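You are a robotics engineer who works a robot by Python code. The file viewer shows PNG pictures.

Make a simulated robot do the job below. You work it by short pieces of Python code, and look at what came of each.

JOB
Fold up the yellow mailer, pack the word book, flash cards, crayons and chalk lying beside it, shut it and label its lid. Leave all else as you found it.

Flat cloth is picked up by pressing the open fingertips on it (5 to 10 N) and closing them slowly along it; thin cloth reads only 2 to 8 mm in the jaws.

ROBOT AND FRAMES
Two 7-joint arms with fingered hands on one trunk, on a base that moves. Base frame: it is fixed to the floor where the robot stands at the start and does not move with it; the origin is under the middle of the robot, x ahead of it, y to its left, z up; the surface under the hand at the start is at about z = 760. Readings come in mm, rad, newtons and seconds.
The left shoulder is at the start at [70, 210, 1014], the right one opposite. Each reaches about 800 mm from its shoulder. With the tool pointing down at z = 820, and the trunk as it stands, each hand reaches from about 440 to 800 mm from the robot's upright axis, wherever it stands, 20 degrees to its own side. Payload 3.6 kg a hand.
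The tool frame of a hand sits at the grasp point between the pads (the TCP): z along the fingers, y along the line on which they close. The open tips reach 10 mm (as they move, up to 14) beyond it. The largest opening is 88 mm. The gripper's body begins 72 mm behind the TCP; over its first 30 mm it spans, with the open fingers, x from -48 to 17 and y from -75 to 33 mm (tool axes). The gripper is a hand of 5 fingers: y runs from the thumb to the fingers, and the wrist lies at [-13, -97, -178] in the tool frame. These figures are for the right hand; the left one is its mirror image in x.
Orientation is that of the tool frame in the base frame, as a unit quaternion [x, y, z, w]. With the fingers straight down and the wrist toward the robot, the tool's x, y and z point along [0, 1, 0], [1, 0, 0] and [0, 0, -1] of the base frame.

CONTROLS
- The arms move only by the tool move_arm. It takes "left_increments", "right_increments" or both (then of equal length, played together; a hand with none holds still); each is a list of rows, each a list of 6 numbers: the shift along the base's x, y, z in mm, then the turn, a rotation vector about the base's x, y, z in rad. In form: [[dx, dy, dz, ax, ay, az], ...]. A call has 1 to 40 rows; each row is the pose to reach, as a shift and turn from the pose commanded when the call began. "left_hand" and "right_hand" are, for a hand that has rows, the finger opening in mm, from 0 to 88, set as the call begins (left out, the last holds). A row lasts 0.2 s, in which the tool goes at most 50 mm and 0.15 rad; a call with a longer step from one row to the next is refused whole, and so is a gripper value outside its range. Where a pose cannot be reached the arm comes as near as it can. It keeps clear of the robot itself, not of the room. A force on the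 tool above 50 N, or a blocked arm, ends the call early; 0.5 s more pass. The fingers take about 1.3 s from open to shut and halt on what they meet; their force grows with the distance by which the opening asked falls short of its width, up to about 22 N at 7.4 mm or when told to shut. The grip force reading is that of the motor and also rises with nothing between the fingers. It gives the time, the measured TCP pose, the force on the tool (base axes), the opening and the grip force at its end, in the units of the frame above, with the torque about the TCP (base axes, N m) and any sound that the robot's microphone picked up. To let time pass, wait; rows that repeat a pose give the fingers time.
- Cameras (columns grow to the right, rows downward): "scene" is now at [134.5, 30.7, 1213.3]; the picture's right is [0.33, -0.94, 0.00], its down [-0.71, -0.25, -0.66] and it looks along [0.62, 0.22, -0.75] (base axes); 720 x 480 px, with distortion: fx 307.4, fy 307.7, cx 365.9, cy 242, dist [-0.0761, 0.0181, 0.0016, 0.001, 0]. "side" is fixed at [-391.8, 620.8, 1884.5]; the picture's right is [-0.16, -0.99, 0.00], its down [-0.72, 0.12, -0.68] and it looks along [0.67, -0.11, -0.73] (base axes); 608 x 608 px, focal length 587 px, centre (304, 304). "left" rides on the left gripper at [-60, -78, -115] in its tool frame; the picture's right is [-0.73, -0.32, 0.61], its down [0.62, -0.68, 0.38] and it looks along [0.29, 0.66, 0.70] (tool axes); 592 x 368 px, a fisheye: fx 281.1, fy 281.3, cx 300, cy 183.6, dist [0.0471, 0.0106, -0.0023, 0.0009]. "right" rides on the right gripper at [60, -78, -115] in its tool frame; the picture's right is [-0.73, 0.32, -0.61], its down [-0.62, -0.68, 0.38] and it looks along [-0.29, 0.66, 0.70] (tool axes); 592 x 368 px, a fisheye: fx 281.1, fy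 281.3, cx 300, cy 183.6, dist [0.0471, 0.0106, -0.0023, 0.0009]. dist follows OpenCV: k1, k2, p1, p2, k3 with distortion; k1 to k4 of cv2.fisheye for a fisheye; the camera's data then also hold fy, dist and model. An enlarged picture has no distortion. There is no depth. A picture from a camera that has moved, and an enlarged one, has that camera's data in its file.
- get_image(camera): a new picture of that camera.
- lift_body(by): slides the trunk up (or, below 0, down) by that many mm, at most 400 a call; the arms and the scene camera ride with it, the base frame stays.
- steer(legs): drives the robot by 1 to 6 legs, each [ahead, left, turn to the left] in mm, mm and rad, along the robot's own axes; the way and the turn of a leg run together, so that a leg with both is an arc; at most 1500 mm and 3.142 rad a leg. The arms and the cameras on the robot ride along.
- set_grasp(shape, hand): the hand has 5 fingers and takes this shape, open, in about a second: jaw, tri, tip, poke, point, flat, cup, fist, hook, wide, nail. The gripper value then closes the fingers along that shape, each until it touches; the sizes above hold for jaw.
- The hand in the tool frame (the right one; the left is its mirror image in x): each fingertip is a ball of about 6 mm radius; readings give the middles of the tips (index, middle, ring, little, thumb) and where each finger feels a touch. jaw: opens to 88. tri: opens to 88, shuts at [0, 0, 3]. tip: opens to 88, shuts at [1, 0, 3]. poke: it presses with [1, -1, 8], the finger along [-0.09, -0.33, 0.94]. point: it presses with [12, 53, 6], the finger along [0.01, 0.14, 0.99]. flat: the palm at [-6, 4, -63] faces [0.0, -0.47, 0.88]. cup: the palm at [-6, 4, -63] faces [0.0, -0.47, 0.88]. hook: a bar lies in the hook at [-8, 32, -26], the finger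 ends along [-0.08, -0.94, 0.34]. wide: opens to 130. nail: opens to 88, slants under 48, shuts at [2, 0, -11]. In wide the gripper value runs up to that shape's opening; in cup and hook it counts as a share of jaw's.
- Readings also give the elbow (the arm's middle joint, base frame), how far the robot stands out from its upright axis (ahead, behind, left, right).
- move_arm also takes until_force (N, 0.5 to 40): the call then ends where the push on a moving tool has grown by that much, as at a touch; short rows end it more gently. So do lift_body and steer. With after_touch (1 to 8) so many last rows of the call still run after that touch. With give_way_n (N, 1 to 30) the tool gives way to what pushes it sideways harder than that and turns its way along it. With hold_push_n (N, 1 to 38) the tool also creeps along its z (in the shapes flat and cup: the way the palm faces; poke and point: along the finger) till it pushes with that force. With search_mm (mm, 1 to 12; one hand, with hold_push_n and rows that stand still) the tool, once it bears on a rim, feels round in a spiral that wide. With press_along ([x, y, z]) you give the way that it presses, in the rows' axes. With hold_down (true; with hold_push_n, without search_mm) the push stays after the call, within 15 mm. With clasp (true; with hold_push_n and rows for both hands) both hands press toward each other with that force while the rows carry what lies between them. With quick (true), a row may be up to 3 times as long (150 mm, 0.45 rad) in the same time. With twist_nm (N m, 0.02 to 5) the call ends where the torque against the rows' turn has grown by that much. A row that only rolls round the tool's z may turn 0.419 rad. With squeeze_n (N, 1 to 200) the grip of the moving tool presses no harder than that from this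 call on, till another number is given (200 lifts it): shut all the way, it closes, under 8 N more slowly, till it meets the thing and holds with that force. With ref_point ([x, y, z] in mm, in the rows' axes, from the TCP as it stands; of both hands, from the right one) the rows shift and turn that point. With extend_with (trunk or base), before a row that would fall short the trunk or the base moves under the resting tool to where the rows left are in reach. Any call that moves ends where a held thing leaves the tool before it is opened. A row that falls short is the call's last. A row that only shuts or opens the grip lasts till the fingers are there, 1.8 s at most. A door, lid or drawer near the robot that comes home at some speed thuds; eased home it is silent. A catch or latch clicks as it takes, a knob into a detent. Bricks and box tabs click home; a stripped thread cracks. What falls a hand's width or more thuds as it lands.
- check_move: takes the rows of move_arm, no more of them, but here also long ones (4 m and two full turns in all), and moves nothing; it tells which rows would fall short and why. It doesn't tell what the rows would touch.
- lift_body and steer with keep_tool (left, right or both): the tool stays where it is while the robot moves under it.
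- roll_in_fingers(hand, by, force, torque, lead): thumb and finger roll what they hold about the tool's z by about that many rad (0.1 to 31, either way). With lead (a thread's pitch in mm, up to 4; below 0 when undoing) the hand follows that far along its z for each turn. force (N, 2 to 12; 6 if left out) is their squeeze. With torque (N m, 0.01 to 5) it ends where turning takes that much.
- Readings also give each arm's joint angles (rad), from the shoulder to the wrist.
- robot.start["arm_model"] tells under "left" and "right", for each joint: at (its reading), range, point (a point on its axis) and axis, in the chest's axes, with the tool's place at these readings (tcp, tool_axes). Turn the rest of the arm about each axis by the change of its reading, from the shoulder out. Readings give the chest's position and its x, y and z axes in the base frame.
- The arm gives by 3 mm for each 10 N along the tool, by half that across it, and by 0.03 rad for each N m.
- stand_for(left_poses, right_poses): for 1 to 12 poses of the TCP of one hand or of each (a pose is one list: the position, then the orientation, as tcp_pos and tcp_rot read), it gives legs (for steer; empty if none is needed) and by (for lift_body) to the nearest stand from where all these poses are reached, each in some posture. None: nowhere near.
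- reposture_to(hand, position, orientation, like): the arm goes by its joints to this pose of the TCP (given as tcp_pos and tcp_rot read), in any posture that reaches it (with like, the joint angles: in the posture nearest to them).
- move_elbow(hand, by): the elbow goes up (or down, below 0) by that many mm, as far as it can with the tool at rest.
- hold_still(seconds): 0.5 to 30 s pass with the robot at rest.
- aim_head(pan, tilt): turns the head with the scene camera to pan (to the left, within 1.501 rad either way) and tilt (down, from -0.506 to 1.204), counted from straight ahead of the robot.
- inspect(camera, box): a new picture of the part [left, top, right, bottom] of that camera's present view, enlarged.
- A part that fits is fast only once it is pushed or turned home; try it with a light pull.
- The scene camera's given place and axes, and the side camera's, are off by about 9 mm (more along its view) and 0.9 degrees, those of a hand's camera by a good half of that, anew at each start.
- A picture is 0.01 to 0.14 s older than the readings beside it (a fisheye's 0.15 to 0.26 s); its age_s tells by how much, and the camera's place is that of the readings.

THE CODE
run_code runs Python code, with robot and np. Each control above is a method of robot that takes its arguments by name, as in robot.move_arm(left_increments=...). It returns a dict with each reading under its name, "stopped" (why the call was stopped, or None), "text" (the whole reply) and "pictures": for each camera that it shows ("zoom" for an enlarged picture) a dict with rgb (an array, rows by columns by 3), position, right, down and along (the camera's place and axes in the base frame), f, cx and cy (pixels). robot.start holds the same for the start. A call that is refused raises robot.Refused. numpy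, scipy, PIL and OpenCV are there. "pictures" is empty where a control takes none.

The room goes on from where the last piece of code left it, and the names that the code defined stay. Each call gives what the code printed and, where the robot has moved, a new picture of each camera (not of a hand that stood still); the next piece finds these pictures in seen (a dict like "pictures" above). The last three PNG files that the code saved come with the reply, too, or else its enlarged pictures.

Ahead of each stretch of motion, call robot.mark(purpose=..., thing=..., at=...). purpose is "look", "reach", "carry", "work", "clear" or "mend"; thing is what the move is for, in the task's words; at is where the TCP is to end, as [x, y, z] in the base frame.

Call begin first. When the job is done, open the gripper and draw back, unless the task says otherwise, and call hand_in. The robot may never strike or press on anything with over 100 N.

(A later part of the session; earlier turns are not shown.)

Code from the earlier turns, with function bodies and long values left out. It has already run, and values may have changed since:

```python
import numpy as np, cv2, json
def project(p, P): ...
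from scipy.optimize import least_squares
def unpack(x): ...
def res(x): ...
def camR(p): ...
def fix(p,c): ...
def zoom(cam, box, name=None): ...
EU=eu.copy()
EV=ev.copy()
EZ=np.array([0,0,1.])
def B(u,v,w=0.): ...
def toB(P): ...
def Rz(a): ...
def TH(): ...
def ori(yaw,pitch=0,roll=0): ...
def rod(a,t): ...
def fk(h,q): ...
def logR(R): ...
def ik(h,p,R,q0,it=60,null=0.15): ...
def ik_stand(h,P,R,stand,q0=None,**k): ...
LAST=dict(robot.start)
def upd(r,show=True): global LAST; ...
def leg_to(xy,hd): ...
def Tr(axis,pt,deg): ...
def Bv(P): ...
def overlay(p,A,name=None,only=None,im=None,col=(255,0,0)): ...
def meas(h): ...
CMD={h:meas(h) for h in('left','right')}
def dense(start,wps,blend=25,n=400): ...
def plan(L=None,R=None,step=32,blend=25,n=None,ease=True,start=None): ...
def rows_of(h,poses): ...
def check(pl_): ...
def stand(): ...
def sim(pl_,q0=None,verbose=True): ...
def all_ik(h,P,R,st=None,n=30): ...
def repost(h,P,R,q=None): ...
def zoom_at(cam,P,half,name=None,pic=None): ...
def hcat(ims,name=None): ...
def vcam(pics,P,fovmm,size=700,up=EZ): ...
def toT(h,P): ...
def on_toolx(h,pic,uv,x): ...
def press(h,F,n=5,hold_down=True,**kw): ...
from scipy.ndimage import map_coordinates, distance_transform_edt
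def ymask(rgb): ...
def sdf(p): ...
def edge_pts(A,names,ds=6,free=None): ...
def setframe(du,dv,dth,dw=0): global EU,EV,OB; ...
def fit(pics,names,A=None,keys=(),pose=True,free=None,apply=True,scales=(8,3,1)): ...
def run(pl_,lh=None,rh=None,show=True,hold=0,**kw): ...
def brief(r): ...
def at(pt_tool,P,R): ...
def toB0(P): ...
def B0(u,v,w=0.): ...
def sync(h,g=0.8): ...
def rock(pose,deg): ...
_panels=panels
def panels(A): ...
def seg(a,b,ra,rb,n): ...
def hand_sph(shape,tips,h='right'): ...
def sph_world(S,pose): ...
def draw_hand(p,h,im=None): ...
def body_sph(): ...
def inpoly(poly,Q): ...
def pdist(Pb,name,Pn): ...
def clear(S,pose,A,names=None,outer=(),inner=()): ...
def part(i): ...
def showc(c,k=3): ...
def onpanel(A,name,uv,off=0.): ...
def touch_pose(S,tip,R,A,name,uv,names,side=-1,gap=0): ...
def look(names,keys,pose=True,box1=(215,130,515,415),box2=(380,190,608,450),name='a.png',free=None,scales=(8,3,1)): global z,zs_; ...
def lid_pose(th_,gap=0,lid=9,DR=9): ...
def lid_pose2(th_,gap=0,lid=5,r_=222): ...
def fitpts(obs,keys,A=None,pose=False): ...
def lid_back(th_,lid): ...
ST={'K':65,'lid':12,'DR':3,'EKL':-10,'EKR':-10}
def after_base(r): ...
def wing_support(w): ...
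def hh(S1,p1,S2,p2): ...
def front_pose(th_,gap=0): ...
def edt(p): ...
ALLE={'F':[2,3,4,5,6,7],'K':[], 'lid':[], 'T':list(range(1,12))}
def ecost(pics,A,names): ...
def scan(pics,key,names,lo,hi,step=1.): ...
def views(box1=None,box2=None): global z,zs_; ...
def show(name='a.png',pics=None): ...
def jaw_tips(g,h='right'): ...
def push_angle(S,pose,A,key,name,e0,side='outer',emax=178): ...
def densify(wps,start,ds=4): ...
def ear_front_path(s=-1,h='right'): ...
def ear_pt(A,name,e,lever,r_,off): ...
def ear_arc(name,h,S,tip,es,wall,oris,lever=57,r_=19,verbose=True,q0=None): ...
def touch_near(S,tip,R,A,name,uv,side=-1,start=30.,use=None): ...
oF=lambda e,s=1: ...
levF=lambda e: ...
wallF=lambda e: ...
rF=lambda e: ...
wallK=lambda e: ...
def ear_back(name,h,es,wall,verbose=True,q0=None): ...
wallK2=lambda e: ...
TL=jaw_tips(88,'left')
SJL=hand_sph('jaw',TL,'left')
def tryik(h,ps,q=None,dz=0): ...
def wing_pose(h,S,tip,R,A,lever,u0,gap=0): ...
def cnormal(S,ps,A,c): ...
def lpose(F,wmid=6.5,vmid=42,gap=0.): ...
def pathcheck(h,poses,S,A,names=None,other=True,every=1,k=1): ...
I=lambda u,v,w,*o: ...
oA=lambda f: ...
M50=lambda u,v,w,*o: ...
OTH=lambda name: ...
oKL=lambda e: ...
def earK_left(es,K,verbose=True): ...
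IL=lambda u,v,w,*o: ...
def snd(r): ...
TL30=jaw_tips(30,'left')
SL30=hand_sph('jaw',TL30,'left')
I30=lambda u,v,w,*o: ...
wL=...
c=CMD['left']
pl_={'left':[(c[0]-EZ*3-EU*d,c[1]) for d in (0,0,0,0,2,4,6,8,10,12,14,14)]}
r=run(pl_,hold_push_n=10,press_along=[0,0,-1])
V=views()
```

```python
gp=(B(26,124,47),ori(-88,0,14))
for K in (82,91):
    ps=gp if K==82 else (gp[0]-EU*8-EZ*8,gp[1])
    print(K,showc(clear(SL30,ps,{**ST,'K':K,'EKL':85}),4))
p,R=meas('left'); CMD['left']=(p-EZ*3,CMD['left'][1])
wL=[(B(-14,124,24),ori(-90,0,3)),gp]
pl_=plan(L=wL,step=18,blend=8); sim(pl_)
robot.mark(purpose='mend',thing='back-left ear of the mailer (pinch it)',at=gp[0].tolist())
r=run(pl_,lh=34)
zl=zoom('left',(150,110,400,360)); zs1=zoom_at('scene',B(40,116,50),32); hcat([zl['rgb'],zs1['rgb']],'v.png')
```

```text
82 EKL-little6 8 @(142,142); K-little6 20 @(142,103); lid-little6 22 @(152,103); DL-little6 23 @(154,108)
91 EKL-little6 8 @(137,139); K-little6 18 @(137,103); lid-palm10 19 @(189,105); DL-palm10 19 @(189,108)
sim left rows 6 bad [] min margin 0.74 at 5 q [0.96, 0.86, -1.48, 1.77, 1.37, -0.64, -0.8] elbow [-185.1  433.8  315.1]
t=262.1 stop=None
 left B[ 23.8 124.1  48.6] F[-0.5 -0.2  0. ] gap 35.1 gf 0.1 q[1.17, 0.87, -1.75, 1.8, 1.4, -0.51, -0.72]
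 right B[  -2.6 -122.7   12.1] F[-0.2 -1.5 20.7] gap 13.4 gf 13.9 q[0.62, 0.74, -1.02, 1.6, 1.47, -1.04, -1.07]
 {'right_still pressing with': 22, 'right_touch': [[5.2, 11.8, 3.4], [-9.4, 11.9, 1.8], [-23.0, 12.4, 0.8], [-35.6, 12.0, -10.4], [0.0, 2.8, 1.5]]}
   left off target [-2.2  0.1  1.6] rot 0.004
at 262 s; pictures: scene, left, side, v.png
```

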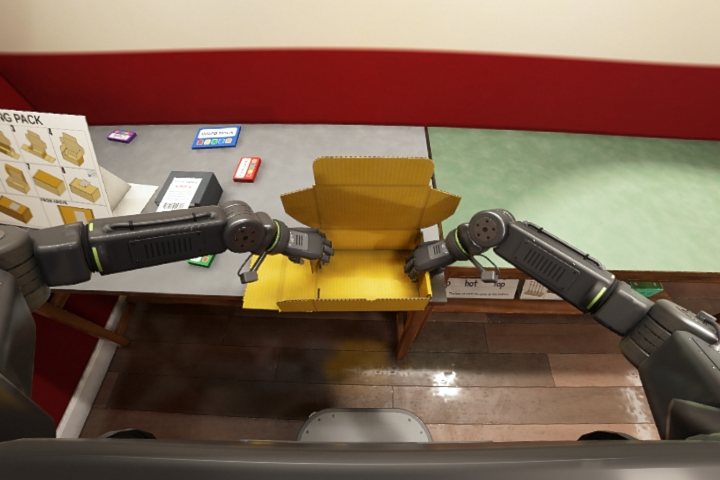

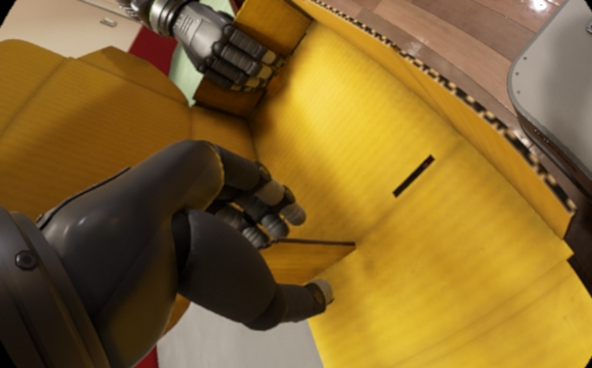

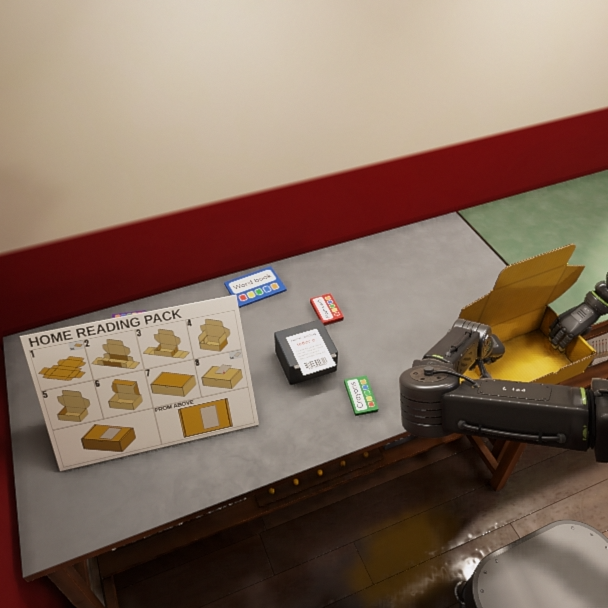

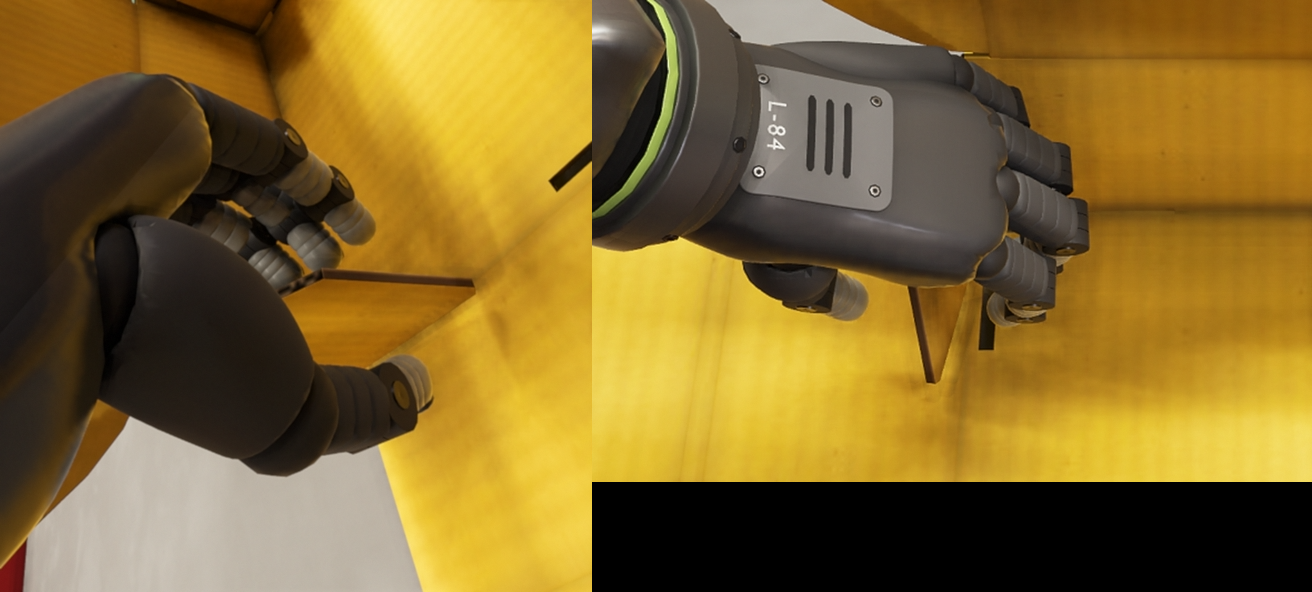

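```python
c=CMD['left']; tg=(c[0]+EU*4-EV*3,c[1])
robot.mark(purpose='mend',thing='back wall of the mailer (pull it upright by its ear)',at=(tg[0]-EU*7-EZ*10).tolist())
r=run({'left':[tg]*4},lh=0,squeeze_n=20)
c=CMD['left']
pl_={'left':[(c[0]-EU*d,c[1]) for d in (0,0,1,2,3,4,5,6,7,7,7)]}
r=run(pl_,hold_push_n=11,press_along=[0,0,-1]); print(snd(r))
V=views()
scan(V,'K',['K','lid','T','DL','DR'],60,100); show('w.png')
```

```text
t=263.4 stop=None
 left B[ 26.6 121.2  48.6] F[-0.  -1.2 -0.2] gap 4.3 gf 3.2 q[1.17, 0.85, -1.75, 1.79, 1.4, -0.51, -0.72]
 right B[  -2.6 -122.6   12.1] F[ 0.4 -1.7 21.3] gap 13.4 gf 14.1 q[0.62, 0.74, -1.02, 1.6, 1.47, -1.04, -1.07]
 {'left_mean force': [-0.12, -0.01, 0.1], 'left_touch': [None, None, None, [36.5, 5.3, -8.8], [-0.6, -6.5, 2.0]], 'right_mean force': [0.62, -2.33, 20.97], 'right_still pressing with': 22, 'right_touch': [[5.5, 12.1, 2.8], [-8.8, 11.7, 2.3], [-23.4, 11.7, -0.5], [-36.5, 12.2, -10.0], [0.2, 3.5, 1.4]]}
   left off target [-3.4  0.2  1.6] rot 0.006
t=265.9 stop=None
 left B[ 21.7 118.7  36.6] F[ 1.2 -5.5  8.7] gap 1.0 gf 20.4 q[1.14, 0.84, -1.75, 1.78, 1.36, -0.48, -0.72]
 right B[  -2.6 -122.1   11.8] F[-0.1  0.8 22.1] gap 13.4 gf 14.7 q[0.62, 0.74, -1.03, 1.6, 1.46, -1.04, -1.06]
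 {'left_mean force': [4.35, -4.23, 7.12], 'left_touch': [[-6.1, -2.1, 1.6], [9.7, -0.8, 2.9], [22.6, 1.3, 0.8], [36.2, 3.3, -10.3], [-0.5, -5.3, 2.4]], 'right_mean force': [-1.25, 0.87, 22.3], 'right_still pressing with': 22, 'right_touch': [[4.8, 11.9, 3.2], [-8.9, 12.0, 2.3], [-22.5, 11.3, 0.0], [-41.7, 11.3, -61.4], [-0.1, 3.2, 1.4]]}
   left off target [ -1.3  -2.3 -10.4] rot 0.018
[]
K 88.0 cost 1.48 (median 2.83)
{'K': 88.0, 'lid': 10.0, 'DR': 4.0, 'EKL': 90, 'EKR': 90, 'DL': 1.7, 'F': 89.0, 'EFR': 90, 'EFL': -2.0, 'WR': 90, 'SR': 78, 'IR': 103}
at 266 s; pictures: scene, left, side, w.png
```

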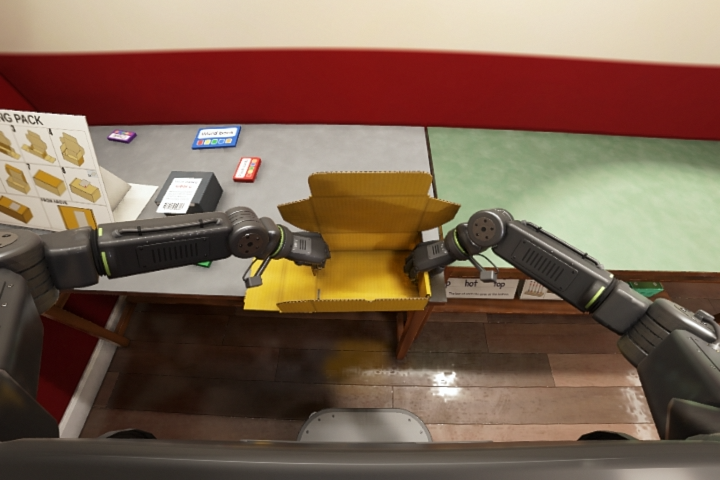

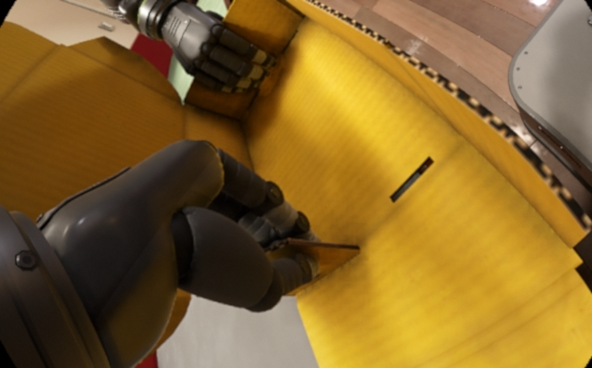

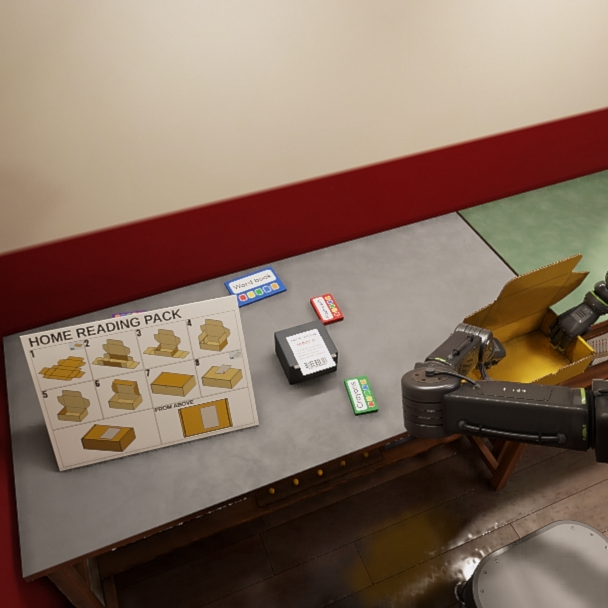

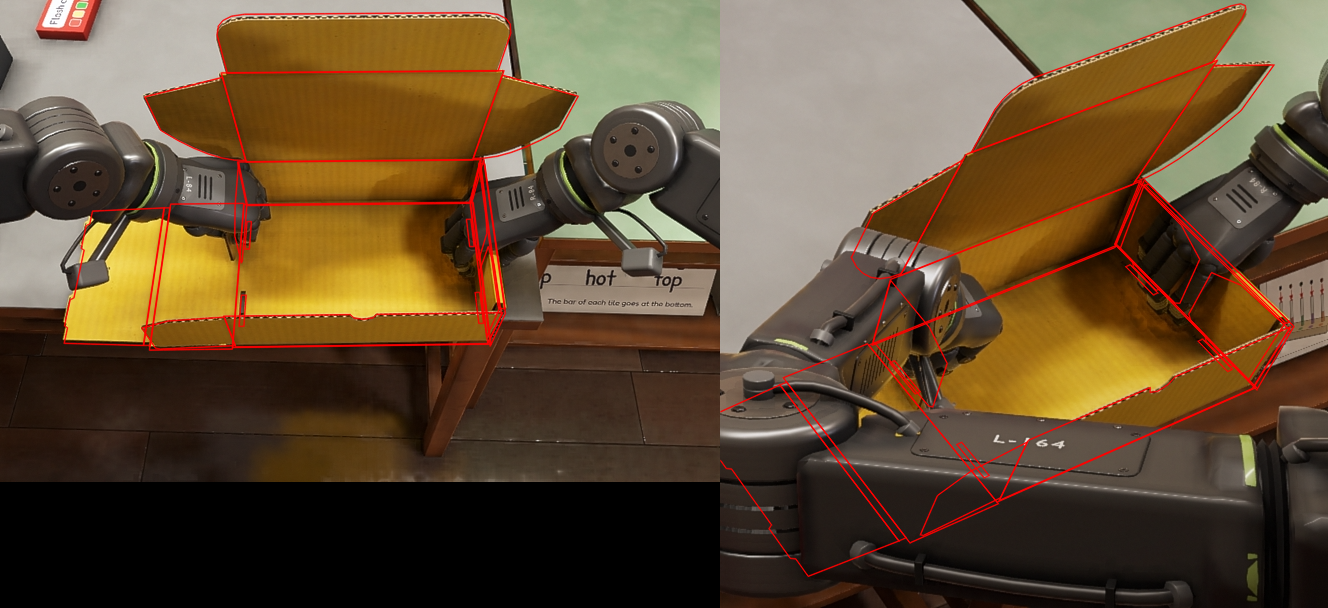

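```python
print([k for k in LAST.keys()])
za=zoom_at('scene',B(-45,-112,20),14); zl=zoom_at('left',B(-20,-112,10),36)
hcat([za['rgb'],zl['rgb']],'o2.png')
zb=zoom_at('side',B(-40,-112,0),12); zc=zoom_at('side',B(-74,-116,72),10)
hcat([zb['rgb'],zc['rgb']],'p2.png')
```

```text
['stopped', 'text', 'clock', 'left_tcp_pos', 'left_tcp_rot', 'left_force', 'left_ft_torque', 'left_finger_gap', 'left_grip_force', 'left_shape', 'left_fingertips', 'left_joint angles', 'left_elbow', 'right_tcp_pos', 'right_tcp_rot', 'right_force', 'right_ft_torque', 'right_finger_gap', 'right_grip_force', 'right_shape', 'right_fingertips', 'right_joint angles', 'right_elbow', 'trunk travel left (down, up)', 'robot x, y, heading', 'stands out', 'chest position', 'chest axes', 'head pan, tilt', 'pictures', 'arm_model', 'left_mean force', 'right_mean force', "left joints allow a turn about the tool's z of", "right joints allow a turn about the tool's z of", 'left_still pressing with', 'left_touch', 'right_touch', 'stopped in row 5 (right hand)', 'stopped in row 4 (right hand)', 'right_still pressing with', 'stopped in row 7 (right hand)']
at 266 s; pictures: o2.png, p2.png
```

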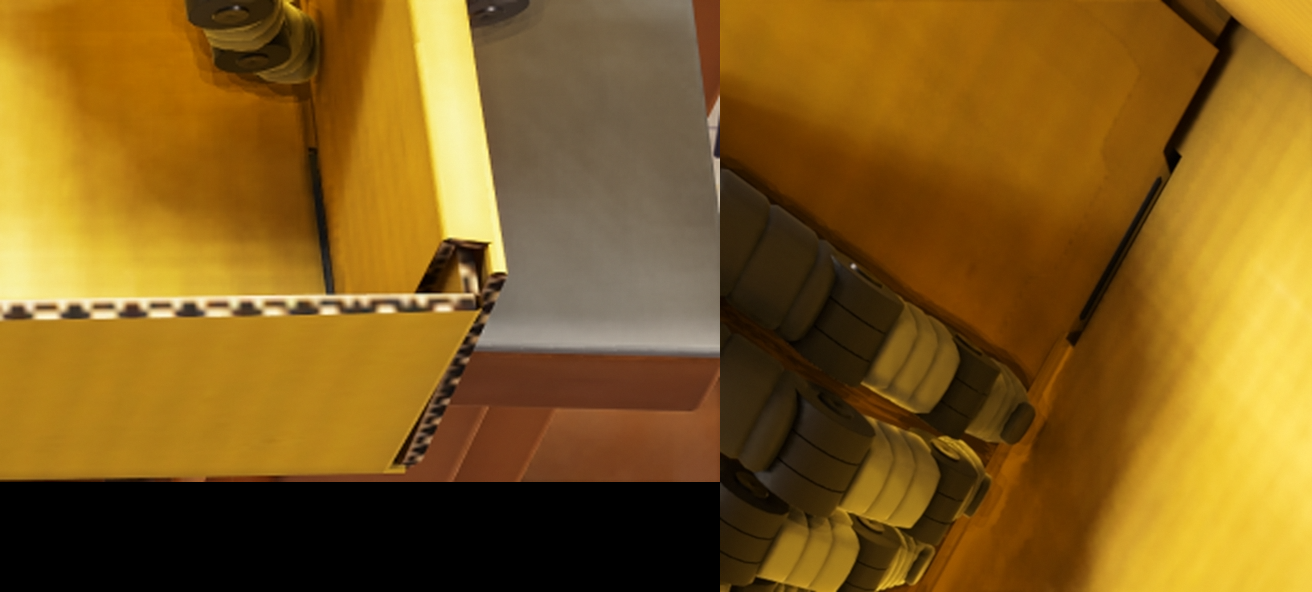

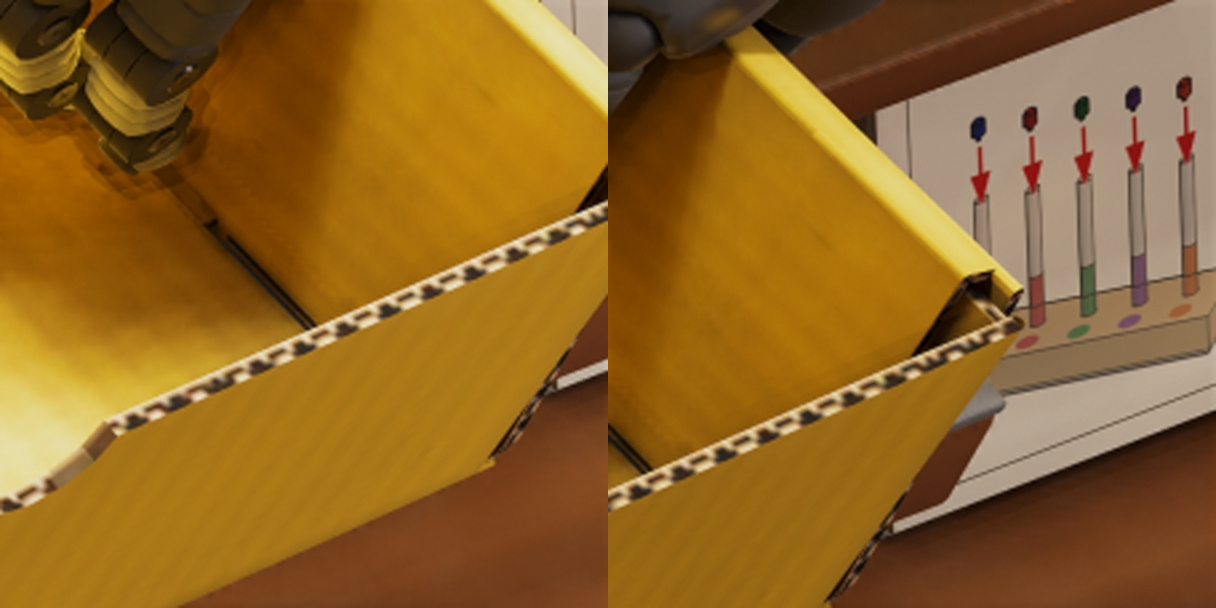

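```python
p,R=meas('right'); CMD['right']=(p-EZ*6.5,CMD['right'][1])
c=CMD['right']
pl_={'right':[c]*8}
robot.mark(purpose='work',thing='right inner wall of the mailer (press its top down till the tabs click)',at=(p-EZ*2).tolist())
r=run(pl_,rh=0,squeeze_n=7,hold_push_n=32,press_along=[0,0,-1],hold_down=True); print(snd(r))
zl=zoom_at('left',B(-20,-112,10),36); zc=zoom_at('side',B(-60,-116,40),16)
hcat([zc['rgb'],zl['rgb']],'o3.png')
```

```text
t=267.7 stop=None
 left B[ 20.8 119.1  36.8] F[ 1.5 -5.5  6.7] gap 0.4 gf 19.8 q[1.14, 0.84, -1.75, 1.78, 1.36, -0.48, -0.72]
 right B[  -2.3 -121.7    8.5] F[ 0.3  1.9 31.3] gap 13.4 gf 7.1 q[0.62, 0.73, -1.02, 1.6, 1.46, -1.03, -1.08]
 {'left_mean force': [2.93, -4.86, 7.36], 'left_touch': [[-5.3, -2.0, 1.8], [9.1, -0.3, 2.8], [23.5, -0.3, -0.5], [36.9, 2.0, -10.2], [-0.2, -4.2, 2.3]], 'right_mean force': [-0.24, 2.02, 28.28], 'right_still pressing with': 32, 'right_touch': [[6.5, 14.6, 6.9], None, None, None, [-0.9, 2.4, 2.2]], 'heard': 'click, click'}
   right off target [0.3 0.3 3.2] rot 0.025
['heard: click, click']
at 268 s; pictures: scene, side, o3.png
```

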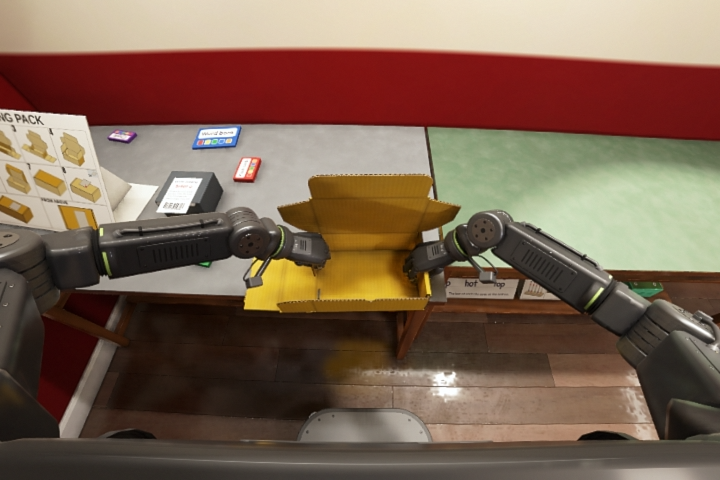

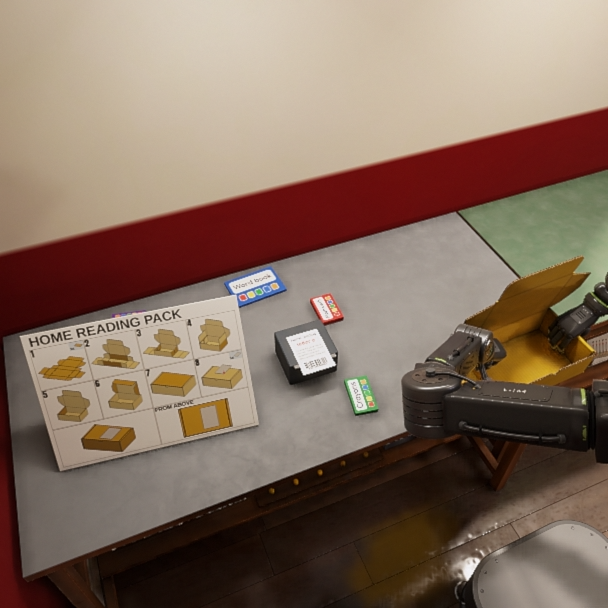

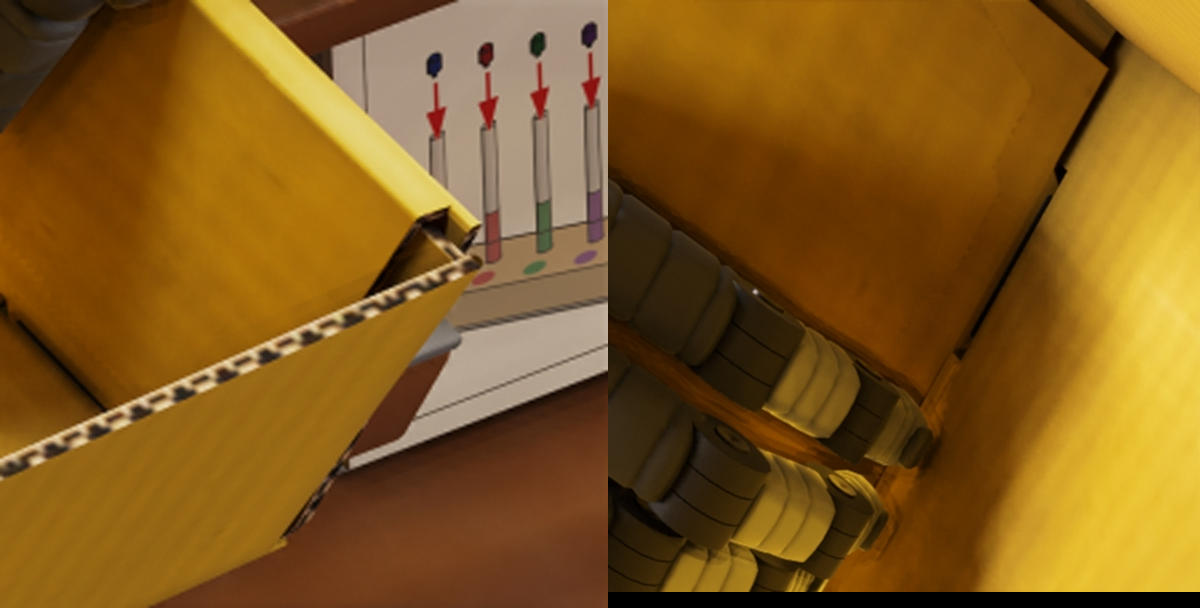

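```python
ST.update(SR=90,IR=90,K=88,EKL=86)
oN=ori(-80,0,14)
wN=[(B(20,122,60),ori(-88,0,14)),(B(18,116,105),ori(-85,0,14)),(B(40,104,135),oN),(B(62,102,135),oN)]
for ps in wN:
    for lid in range(10,-40,-1):
        c=clear(SL30,ps,{**ST,'lid':lid},('lid','DL','T'),inner=('lid','DL','T'))
        if c[0][0]>-0.3: break
    print(toB(ps[0]),lid,showc(c,2),tryik('left',ps)[1])
A1={**ST,'lid':-3}
XF=[0,30,60,90,125,160]
oFL=lambda e:(np.interp(e,XF,[-30,-28,-26,-22,-18,-16]),np.interp(e,XF,[25,24,20,12,6,4]),np.interp(e,XF,[-8,-10,-10,-8,-4,0]))
arcF=[]; q=np.array([0.5,0.9,-1.3,2.0,0.0,-0.7,0.8])
for e in(-2,15,35,55,75,95,115,135,150,161):
    A={**A1,'EFL':e}; R=ori(*oFL(e))
    ps,c=touch_near(SJL,TL[0],R,A,'EFL',(-76.5-np.interp(e,[0,160],[36,32]),115.7+np.interp(e,[0,90,160],[54,54,52])),start=22.)
    arcF.append(ps); q,txt=tryik('left',ps,q)
    print(e,toB(ps[0]+R@TL[0]),showc(c,1),'|',showc(clear(SJL,ps,A,OTH('EFL')),2),txt)
```

```text
[ 20. 122.  60.] 10 lid-little6 18 @(161,101); DL-little6 19 @(161,108) e0/0.00 m0.70 [1.0, 0.9, -1.5, 1.8, 1.3, -0.7, -0.8]
[ 18. 116. 105.] 10 lid-little6 13 @(206,97); DL-little6 16 @(206,108) e0/0.00 m0.58 [1.1, 0.9, -1.5, 1.9, 1.3, -0.7, -0.6]
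[ 40. 104. 135.] 0 lid-little6 -0 @(233,88); DL-little6 14 @(233,108) e0/0.00 m0.59 [1.2, 0.9, -1.5, 1.9, 1.2, -0.8, -0.4]
[ 62. 102. 135.] -16 lid-little6 1 @(234,86); DL-little6 16 @(234,108) e0/0.00 m0.65 [1.2, 0.8, -1.5, 1.8, 1.3, -0.8, -0.5]
-2 [-97.2 169.   34.9] EFL-ring6 0 @(-111,187) | WL-ring6 28 @(-78,193); SL-ring6 29 @(-74,194) e0/0.00 m0.37 [-0.4, 1.1, -0.7, 2.1, -1.1, -0.3, 1.9]
15 [-74.4 170.9  34.9] EFL-middle6 0 @(-109,183) | WL-middle6 26 @(-67,182); SL-ring6 27 @(-61,195) e0/0.00 m0.39 [-0.3, 1.1, -0.7, 2.1, -0.9, -0.3, 1.8]
35 [-51.8 163.9  34.8] EFL-index6 0 @(-112,170) | WL-middle6 26 @(-44,175); SL-ring6 27 @(-39,194) e0/0.00 m0.41 [-0.2, 1.1, -0.8, 2.1, -0.7, -0.3, 1.6]
55 [-36.9 152.4  34.6] EFL-index6 0 @(-111,170) | WL-middle6 26 @(-30,164); SL-ring6 30 @(-24,194) e0/0.00 m0.40 [-0.0, 1.1, -0.9, 2.1, -0.5, -0.4, 1.5]
75 [-26.7 136.4  34.2] EFL-index6 0 @(-111,170) | WL-middle6 25 @(-20,148); EKL-index6 30 @(108,187) e0/0.00 m0.37 [0.2, 1.1, -1.1, 2.1, -0.2, -0.6, 1.3]
95 [-22.8 117.9  33.8] EFL-index6 0 @(-110,170) | EKL-middle5 17 @(117,187); F-palm0 23 @(-152,116) e0/0.00 m0.34 [0.3, 1.0, -1.1, 2.2, -0.1, -0.8, 1.2]
115 [-25.9  99.5  33.3] EFL-index6 0 @(-110,169) | F-palm1 12 @(-152,116); EKL-ring6 16 @(107,187) e0/0.00 m0.31 [0.3, 0.9, -1.1, 2.2, -0.0, -1.0, 1.1]
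135 [-31.7  86.5  32.7] EFL-index2 0 @(-147,159) | F-palm0 9 @(-152,103); EKL-little6 22 @(122,187) e0/0.00 m0.30 [0.3, 0.8, -1.1, 2.2, -0.0, -1.1, 1.1]
150 [-38.5  77.6  32.2] EFL-index2 0 @(-147,161) | F-palm0 5 @(-152,91); floor-middle6 25 @(-34,91) e0/0.00 m0.22 [0.2, 0.7, -1.0, 2.2, -0.1, -1.2, 1.0]
161 [-45.1  71.7  31.8] EFL-index1 0 @(-147,158) | F-palm0 4 @(-152,84); floor-middle6 25 @(-40,85) e0/0.00 m0.18 [0.0, 0.6, -0.9, 2.2, -0.1, -1.2, 0.8]
at 268 s; pictures: none, as the robot has not moved
```

```python
oFL=lambda e:(np.interp(e,XF,[-34,-32,-28,-24,-20,-18]),np.interp(e,XF,[16,16,14,10,6,5]),np.interp(e,XF,[-8,-10,-10,-8,-5,-2]))
arcF=[]; q=np.array([0.5,0.9,-1.3,2.0,0.0,-0.7,0.8])
for e in(-2,15,35,55,75,95,115,135,150,161):
    A={**A1,'EFL':e}; R=ori(*oFL(e))
    ps,c=touch_near(SJL,TL[0],R,A,'EFL',(-76.5-np.interp(e,[0,160],[36,33]),115.7+np.interp(e,[0,90,160],[52,54,52])),start=22.)
    arcF.append(ps); q,txt=tryik('left',ps,q)
    print(e,toB(ps[0]+R@TL[0]),showc(c,1),'|',showc(clear(SJL,ps,A,OTH('EFL')),2),txt)
I88=lambda u,v,w,*o: at(TL[0],B(u,v,w),ori(*o))
p,R=meas('left'); CMD['left']=(p-EZ*2+EV*1,R)
pN=plan(L=[(B(21,120,40),ori(-88,0,14))]+wN,step=24,blend=10); qN=sim(pN)
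st=toB(arcF[0][0]+arcF[0][1]@TL[0])
wG=[(B(30,112,135),ori(-76,0,10)),I88(-45,140,118,-52,4,0),I88(-108,165,100,-38,12,-6),I88(st[0]-16,st[1],st[2]+6,*oFL(0))]
pG=plan(L=wG,step=32,blend=15,start={'left':wN[-1]}); qG=sim(pG,qN)
pathcheck('left',pG['left'],SJL,A1,other=False,k=2,every=2)
pF=plan(L=arcF,step=18,blend=6,start={'left':wG[-1]}); sim(pF,qG)
```

```text
-2 [-100.2  166.9   34.8] EFL-ring6 -2 @(-111,187) | WL-ring6 28 @(-78,190); SL-ring6 29 @(-74,194) e0/0.00 m0.29 [-0.1, 1.3, -1.0, 2.2, -0.5, -0.4, 1.5]
15 [-77.  169.8  35. ] EFL-middle5 0 @(-121,182) | WL-middle6 26 @(-68,181); SL-ring6 27 @(-61,194) e0/0.00 m0.34 [-0.0, 1.3, -1.0, 2.2, -0.4, -0.3, 1.4]
35 [-53.5 163.6  35. ] EFL-middle5 0 @(-121,184) | WL-middle6 26 @(-45,175); SL-ring6 27 @(-39,194) e0/0.00 m0.37 [0.1, 1.2, -1.0, 2.1, -0.2, -0.3, 1.3]
55 [-37.5 151.9  34.9] EFL-index6 0 @(-111,169) | WL-middle6 26 @(-30,163); SL-ring6 31 @(-24,194) e0/0.00 m0.37 [0.2, 1.2, -1.1, 2.1, -0.1, -0.4, 1.2]
75 [-27.1 136.3  34.7] EFL-index6 0 @(-111,169) | WL-middle6 26 @(-20,148); EKL-index6 30 @(108,187) e0/0.00 m0.36 [0.3, 1.1, -1.1, 2.2, -0.0, -0.6, 1.2]
95 [-22.8 117.9  34.4] EFL-index6 0 @(-111,170) | EKL-middle5 16 @(118,187); F-palm0 25 @(-152,116) e0/0.00 m0.34 [0.3, 1.0, -1.1, 2.2, 0.0, -0.8, 1.1]
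115 [-25.9  99.5  34. ] EFL-index6 0 @(-110,169) | F-palm0 14 @(-152,116); EKL-ring6 15 @(107,187) e0/0.00 m0.31 [0.3, 0.9, -1.1, 2.2, 0.0, -0.9, 1.1]
135 [-32.6  85.7  33.5] EFL-index2 0 @(-147,158) | F-palm0 9 @(-152,104); EKL-little6 22 @(122,187) e0/0.00 m0.30 [0.3, 0.8, -1.1, 2.2, 0.0, -1.0, 1.1]
150 [-39.2  77.2  33.1] EFL-index2 0 @(-147,159) | F-palm0 5 @(-152,94); floor-middle6 25 @(-34,90) e0/0.00 m0.28 [0.2, 0.8, -1.1, 2.2, -0.0, -1.1, 1.0]
161 [-45.7  71.5  32.8] EFL-index2 0 @(-147,161) | F-palm0 4 @(-152,87); floor-middle6 25 @(-40,84) e0/0.00 m0.25 [0.2, 0.7, -1.0, 2.2, -0.1, -1.2, 1.0]
sim left rows 7 bad [] min margin 0.58 at 3 q [1.14, 0.81, -1.44, 1.83, 1.3, -0.79, -0.48] elbow [-158.8  424.6  348.6]
sim left rows 13 bad [] min margin 0.08 at 8 q [0.02, 1.33, -1.14, 2.26, -0.69, -0.41, 1.66] elbow [-355.9  515.5  342.8]
0 [ 49.6 105.9 135. ] lid-little5 -7 @(245,66); DL-palm11 10 @(286,108) 
2 [  5.8 128.6 130.6] lid-little6 26 @(227,95); DL-little6 28 @(227,108) 
4 [-37.2 158.3 122.8] EKL-ring6 55 @(146,162); EFL-thumb0 57 @(-141,172) 
6 [-80.9 183.8 113.2] EFL-index6 45 @(-148,139); F-index6 49 @(-152,116) 
8 [-126.4  194.1   97.3] EFL-middle6 27 @(-146,162); F-index6 48 @(-152,116) 
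10 [-149.1  197.1   57.4] EFL-ring6 12 @(-135,184); F-index6 54 @(-146,116) 
12 [-153.8  196.3   28.7] EFL-ring6 14 @(-117,187); WL-ring6 39 @(-78,190) 
sim left rows 12 bad [] min margin 0.24 at 11 q [0.38, 0.79, -1.28, 2.24, -0.07, -1.18, 1.17] elbow [-275.3  422.5  226.8]
at 268 s; pictures: none, as the robot has not moved
```

```python
wG=[(B(30,112,135),ori(-76,0,10)),I88(-25,160,105,-56,4,0),I88(-70,212,62,-42,12,-6),I88(st[0]-16,205,42,*oFL(0)),I88(st[0]-16,st[1]+4,st[2]+2,*oFL(0))]
pG=plan(L=wG,step=32,blend=10,start={'left':wN[-1]}); qG=sim(pG,qN)
pathcheck('left',pG['left'],SJL,A1,other=False,k=1,every=1)
robot.mark(purpose='work',thing='lid of the mailer (nudge it back, clear of the left side wall)',at=wN[-1][0].tolist())
r=run({'left':[pN['left'][0]]*2+pN['left'][1:]},lh=30,squeeze_n=200); print(snd(r))
V=views(); scan(V,'K',['K','EKL'],75,100); scan(V,'lid',['lid','T','DL','DR'],-30,20)
robot.mark(purpose='reach',thing='front-left ear of the mailer',at=wG[-1][0].tolist())
r=run(pG,lh=88); print(snd(r))
V=views(); scan(V,'lid',['lid','T','DL','DR'],-30,20); scan(V,'EKL',['EKL'],60,110); scan(V,'F',['F','EFL'],70,100); show('x.png')
```

```text
sim left rows 13 bad [] min margin 0.27 at 12 q [-0.39, 1.24, -0.67, 2.25, -0.46, -0.31, 1.35] elbow [-393.3  508.7  325. ]
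0 [ 49.  106.1 135. ] lid-little5 -7 @(245,67) 
1 [ 26.7 116.2 133.5] lid-little6 9 @(232,78) 
2 [  7.5 138.3 125.9] lid-little6 24 @(223,105) 
3 [-11.7 160.7 118.3] DL-little6 38 @(213,134) 
4 [-30.8 183.1 110.6] EKL-middle6 48 @(141,173) 
5 [-49.8 204.4 101.7] EFL-index6 56 @(-147,157) 
6 [-68.1 219.3  85.4] EFL-index6 39 @(-145,166) 
7 [-86.3 233.9  68.8] EFL-index6 25 @(-134,185) 
8 [-105.5  245.9   52.6] EFL-index6 18 @(-134,187) 
9 [-131.9  240.    40. ] EFL-index6 19 @(-128,187) 
10 [-153.   229.9   29.5] EFL-middle5 29 @(-129,187) 
11 [-153.8  210.8   26.3] EFL-middle5 20 @(-126,187) 
12 [-153.8  200.3   24.7] EFL-ring6 15 @(-113,187) 
t=269.9 stop=None
 left B[ 59.8 102.4 133.2] F[-2.   1.1  0.1] gap 29.8 gf 0.0 q[1.29, 0.83, -1.63, 1.84, 1.34, -0.69, -0.42]
 right B[  -2.2 -122.     8.1] F[-0.1 -0.9 30.2] gap 13.6 gf 6.6 q[0.61, 0.74, -1.02, 1.59, 1.48, -1.02, -1.09]
 {'left_touch': [None, None, None, [36.7, 23.4, -3.8], None], 'right_still pressing with': 32, 'right_touch': [[7.8, 15.6, 7.8], None, None, None, [0.0, 1.5, 2.2]]}
   left off target [-2.2  0.4 -1.8] rot 0.014
[]
K 75.0 cost 1.68 (median 1.90)
lid 11.0 cost 2.55 (median 2.83)
t=273.9 stop=None
 left B[-151.5  200.    22.8] F[1.3 0.8 0.6] gap 87.6 gf 0.1 q[-0.08, 1.33, -1.03, 2.25, -0.69, -0.37, 1.66]
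 right B[  -4.  -119.8    9.2] F[ 1.4 -0.6 32.6] gap 13.5 gf 7.2 q[0.61, 0.73, -1.02, 1.59, 1.47, -1.03, -1.09]
 {'right_still pressing with': 32, 'right_touch': [[7.5, 14.2, 7.8], None, None, None, [0.0, 0.9, 2.1]]}
   left off target [ 2.3 -0.3 -1.9] rot 0.017
[]
lid 13.0 cost 2.03 (median 2.87)
EKL 78.0 cost 0.83 (median 1.97)
F 90.0 cost 0.89 (median 2.49)
{'K': 75.0, 'lid': 13.0, 'DR': 4.0, 'EKL': 78.0, 'EKR': 90, 'DL': 1.7, 'F': 90.0, 'EFR': 90, 'EFL': -2.0, 'WR': 90, 'SR': 90, 'IR': 90}
at 274 s; pictures: scene, left, side, x.png
```

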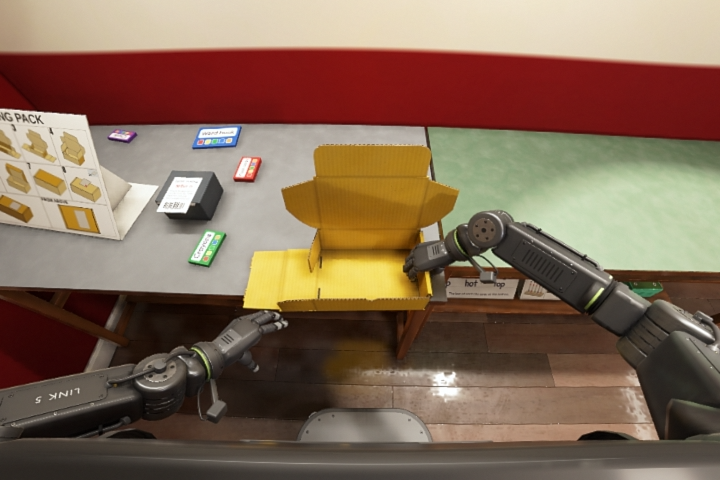

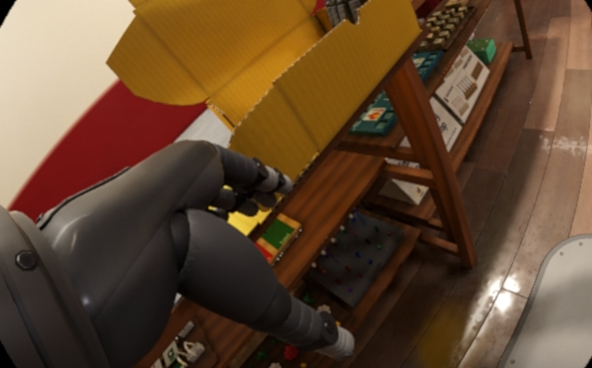

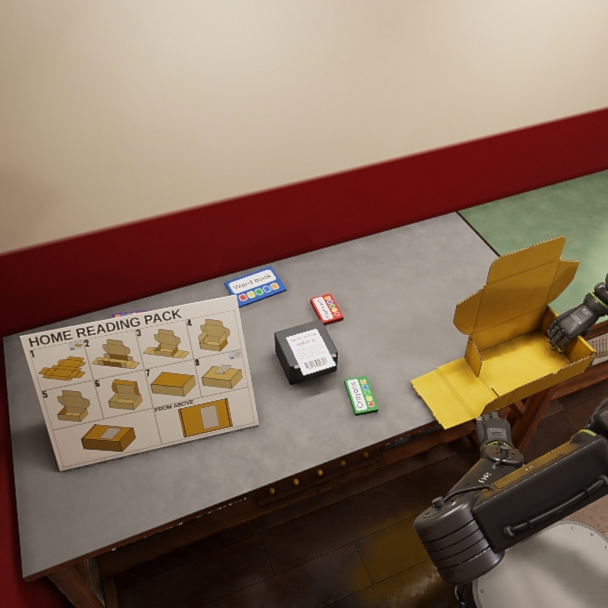

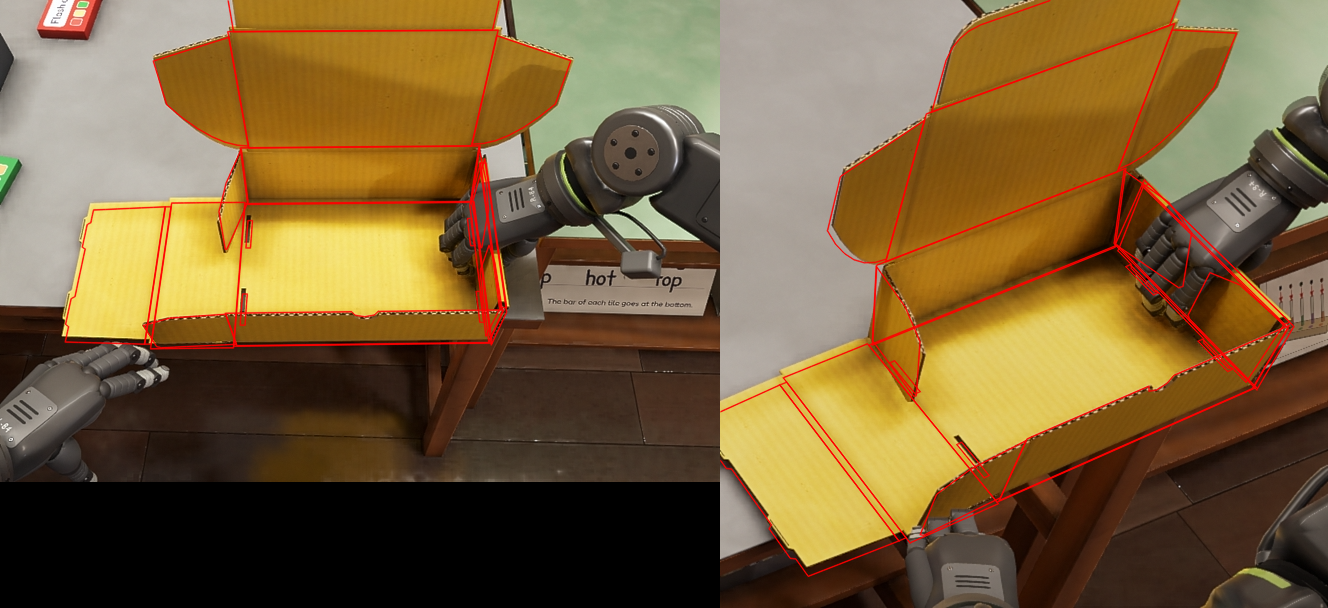

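```python
z1=zoom_at('scene',B(40,116,40),30); z2=zoom_at('side',B(60,-110,60),22); z3=zoom_at('side',B(30,116,40),36); z4=zoom_at('scene',B(60,-110,60),20)
hcat([z1['rgb'],z2['rgb']],'y1.png'); hcat([z4['rgb'],z3['rgb']],'y2.png')
```

```text
at 274 s; pictures: y1.png, y2.png
```

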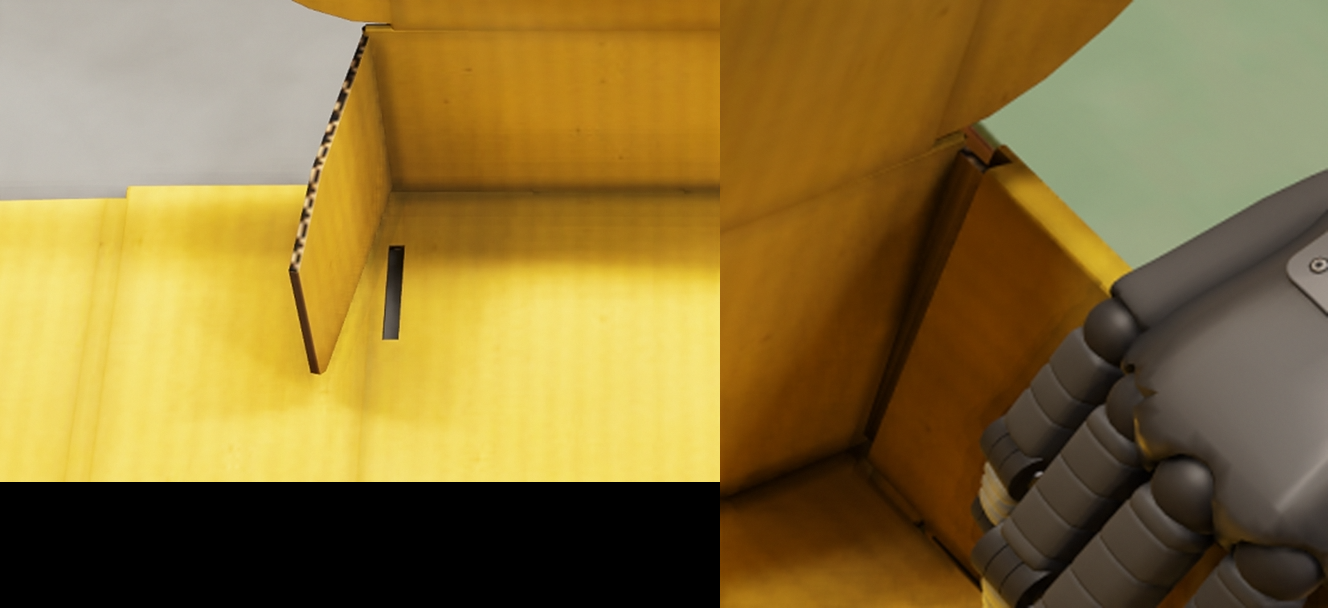

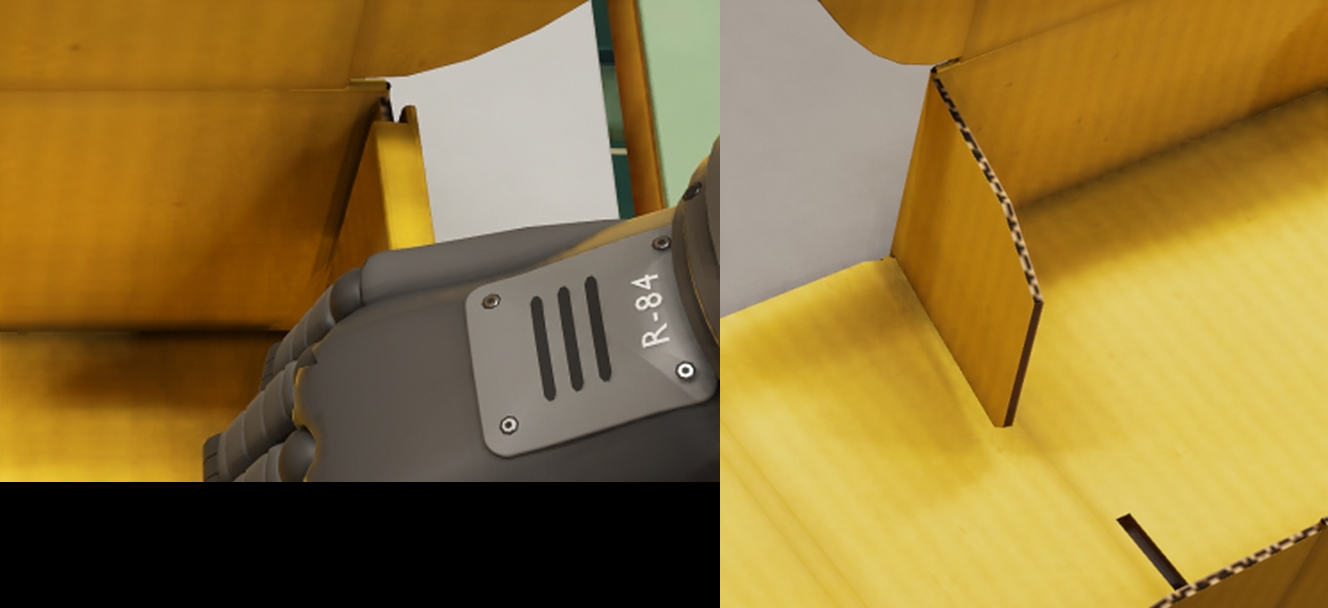

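```python
def panels(A):
    out=_panels(A); a=A.get('tilt',0.)
    if a:
        M=Tr((1,0,0),(0,-120 if a>0 else 120,-1.7),a)
        out={n:(P@M[:3,:3].T+M[:3,3],M@Mm) for n,(P,Mm) in out.items()}
    return out
def efit(pics,names,keys=(),pose=True,scales=(4,2,0.8),apply=True):
    x0=np.r_[[0,0,0] if pose else [],[ST.get(k,0.) for k in keys]].astype(float); o=3 if pose else 0
    def f(x):
        a=dict(ST); a.update({k:x[o+i] for i,k in enumerate(keys)}); P=edge_pts(a,names,ds=4,free=ALLE)
        if pose: P=P@Rz(np.radians(x[2])).T+[x[0],x[1],0]
        Pb=Bv(P); r=[]
        for p in pics:
            uv=project(p,Pb)-0.5; H,W=p['rgb'].shape[:2]; dep=(Pb-p['position'])@p['along']
            ins=(uv[:,0]>1)&(uv[:,0]<W-2)&(uv[:,1]>1)&(uv[:,1]<H-2)
            d=map_coordinates(edt(p),[uv[:,1],uv[:,0]],order=1,mode='nearest')*dep/p['f']
            r.append(np.where(ins,d,4.0))
        return np.concatenate(r)
    x=x0
    for sc_ in scales: x=least_squares(f,x,loss='cauchy',f_scale=sc_,x_scale=1.0,jac=lambda x:np.stack([(f(x+0.25*e)-f(x-0.25*e))/0.5 for e in np.eye(len(x))],1),max_nfev=30).x
    r=f(x); print('efit',dict(zip((['du','dv','dth'] if pose else [])+list(keys),np.round(x,2).tolist())),'inliers %d/%d'%((r<1).sum(),len(r)))
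    if apply:
        if pose: setframe(*x[:3])
        ST.update({k:float(x[o+i]) for i,k in enumerate(keys)})
    return x
ST.update(K=85,lid=1,tilt=0.8,EKL=80)
V=views((215,125,515,325),(400,225,608,433))
efit(V,['WL','IL','F','EFL','K','lid','T','DL','DR','EKL','slotLb','slotLf'],keys=('tilt','K','lid','F','EKL','EFL','WL','DL','DR'))
show('x2.png')
```

```text
efit {'du': 3.13, 'dv': 1.31, 'dth': -0.05, 'tilt': 0.75, 'K': 83.33, 'lid': 2.21, 'F': 86.58, 'EKL': 78.75, 'EFL': -2.0, 'WL': 1.1, 'DL': 0.94, 'DR': 1.8} inliers 774/868
{'K': 83.3, 'lid': 2.2, 'DR': 1.8, 'EKL': 78.8, 'EKR': 90, 'DL': 0.9, 'F': 86.6, 'EFR': 90, 'EFL': -2.0, 'WR': 90, 'SR': 90, 'IR': 90, 'tilt': 0.7, 'WL': 1.1}
at 274 s; pictures: x2.png
```

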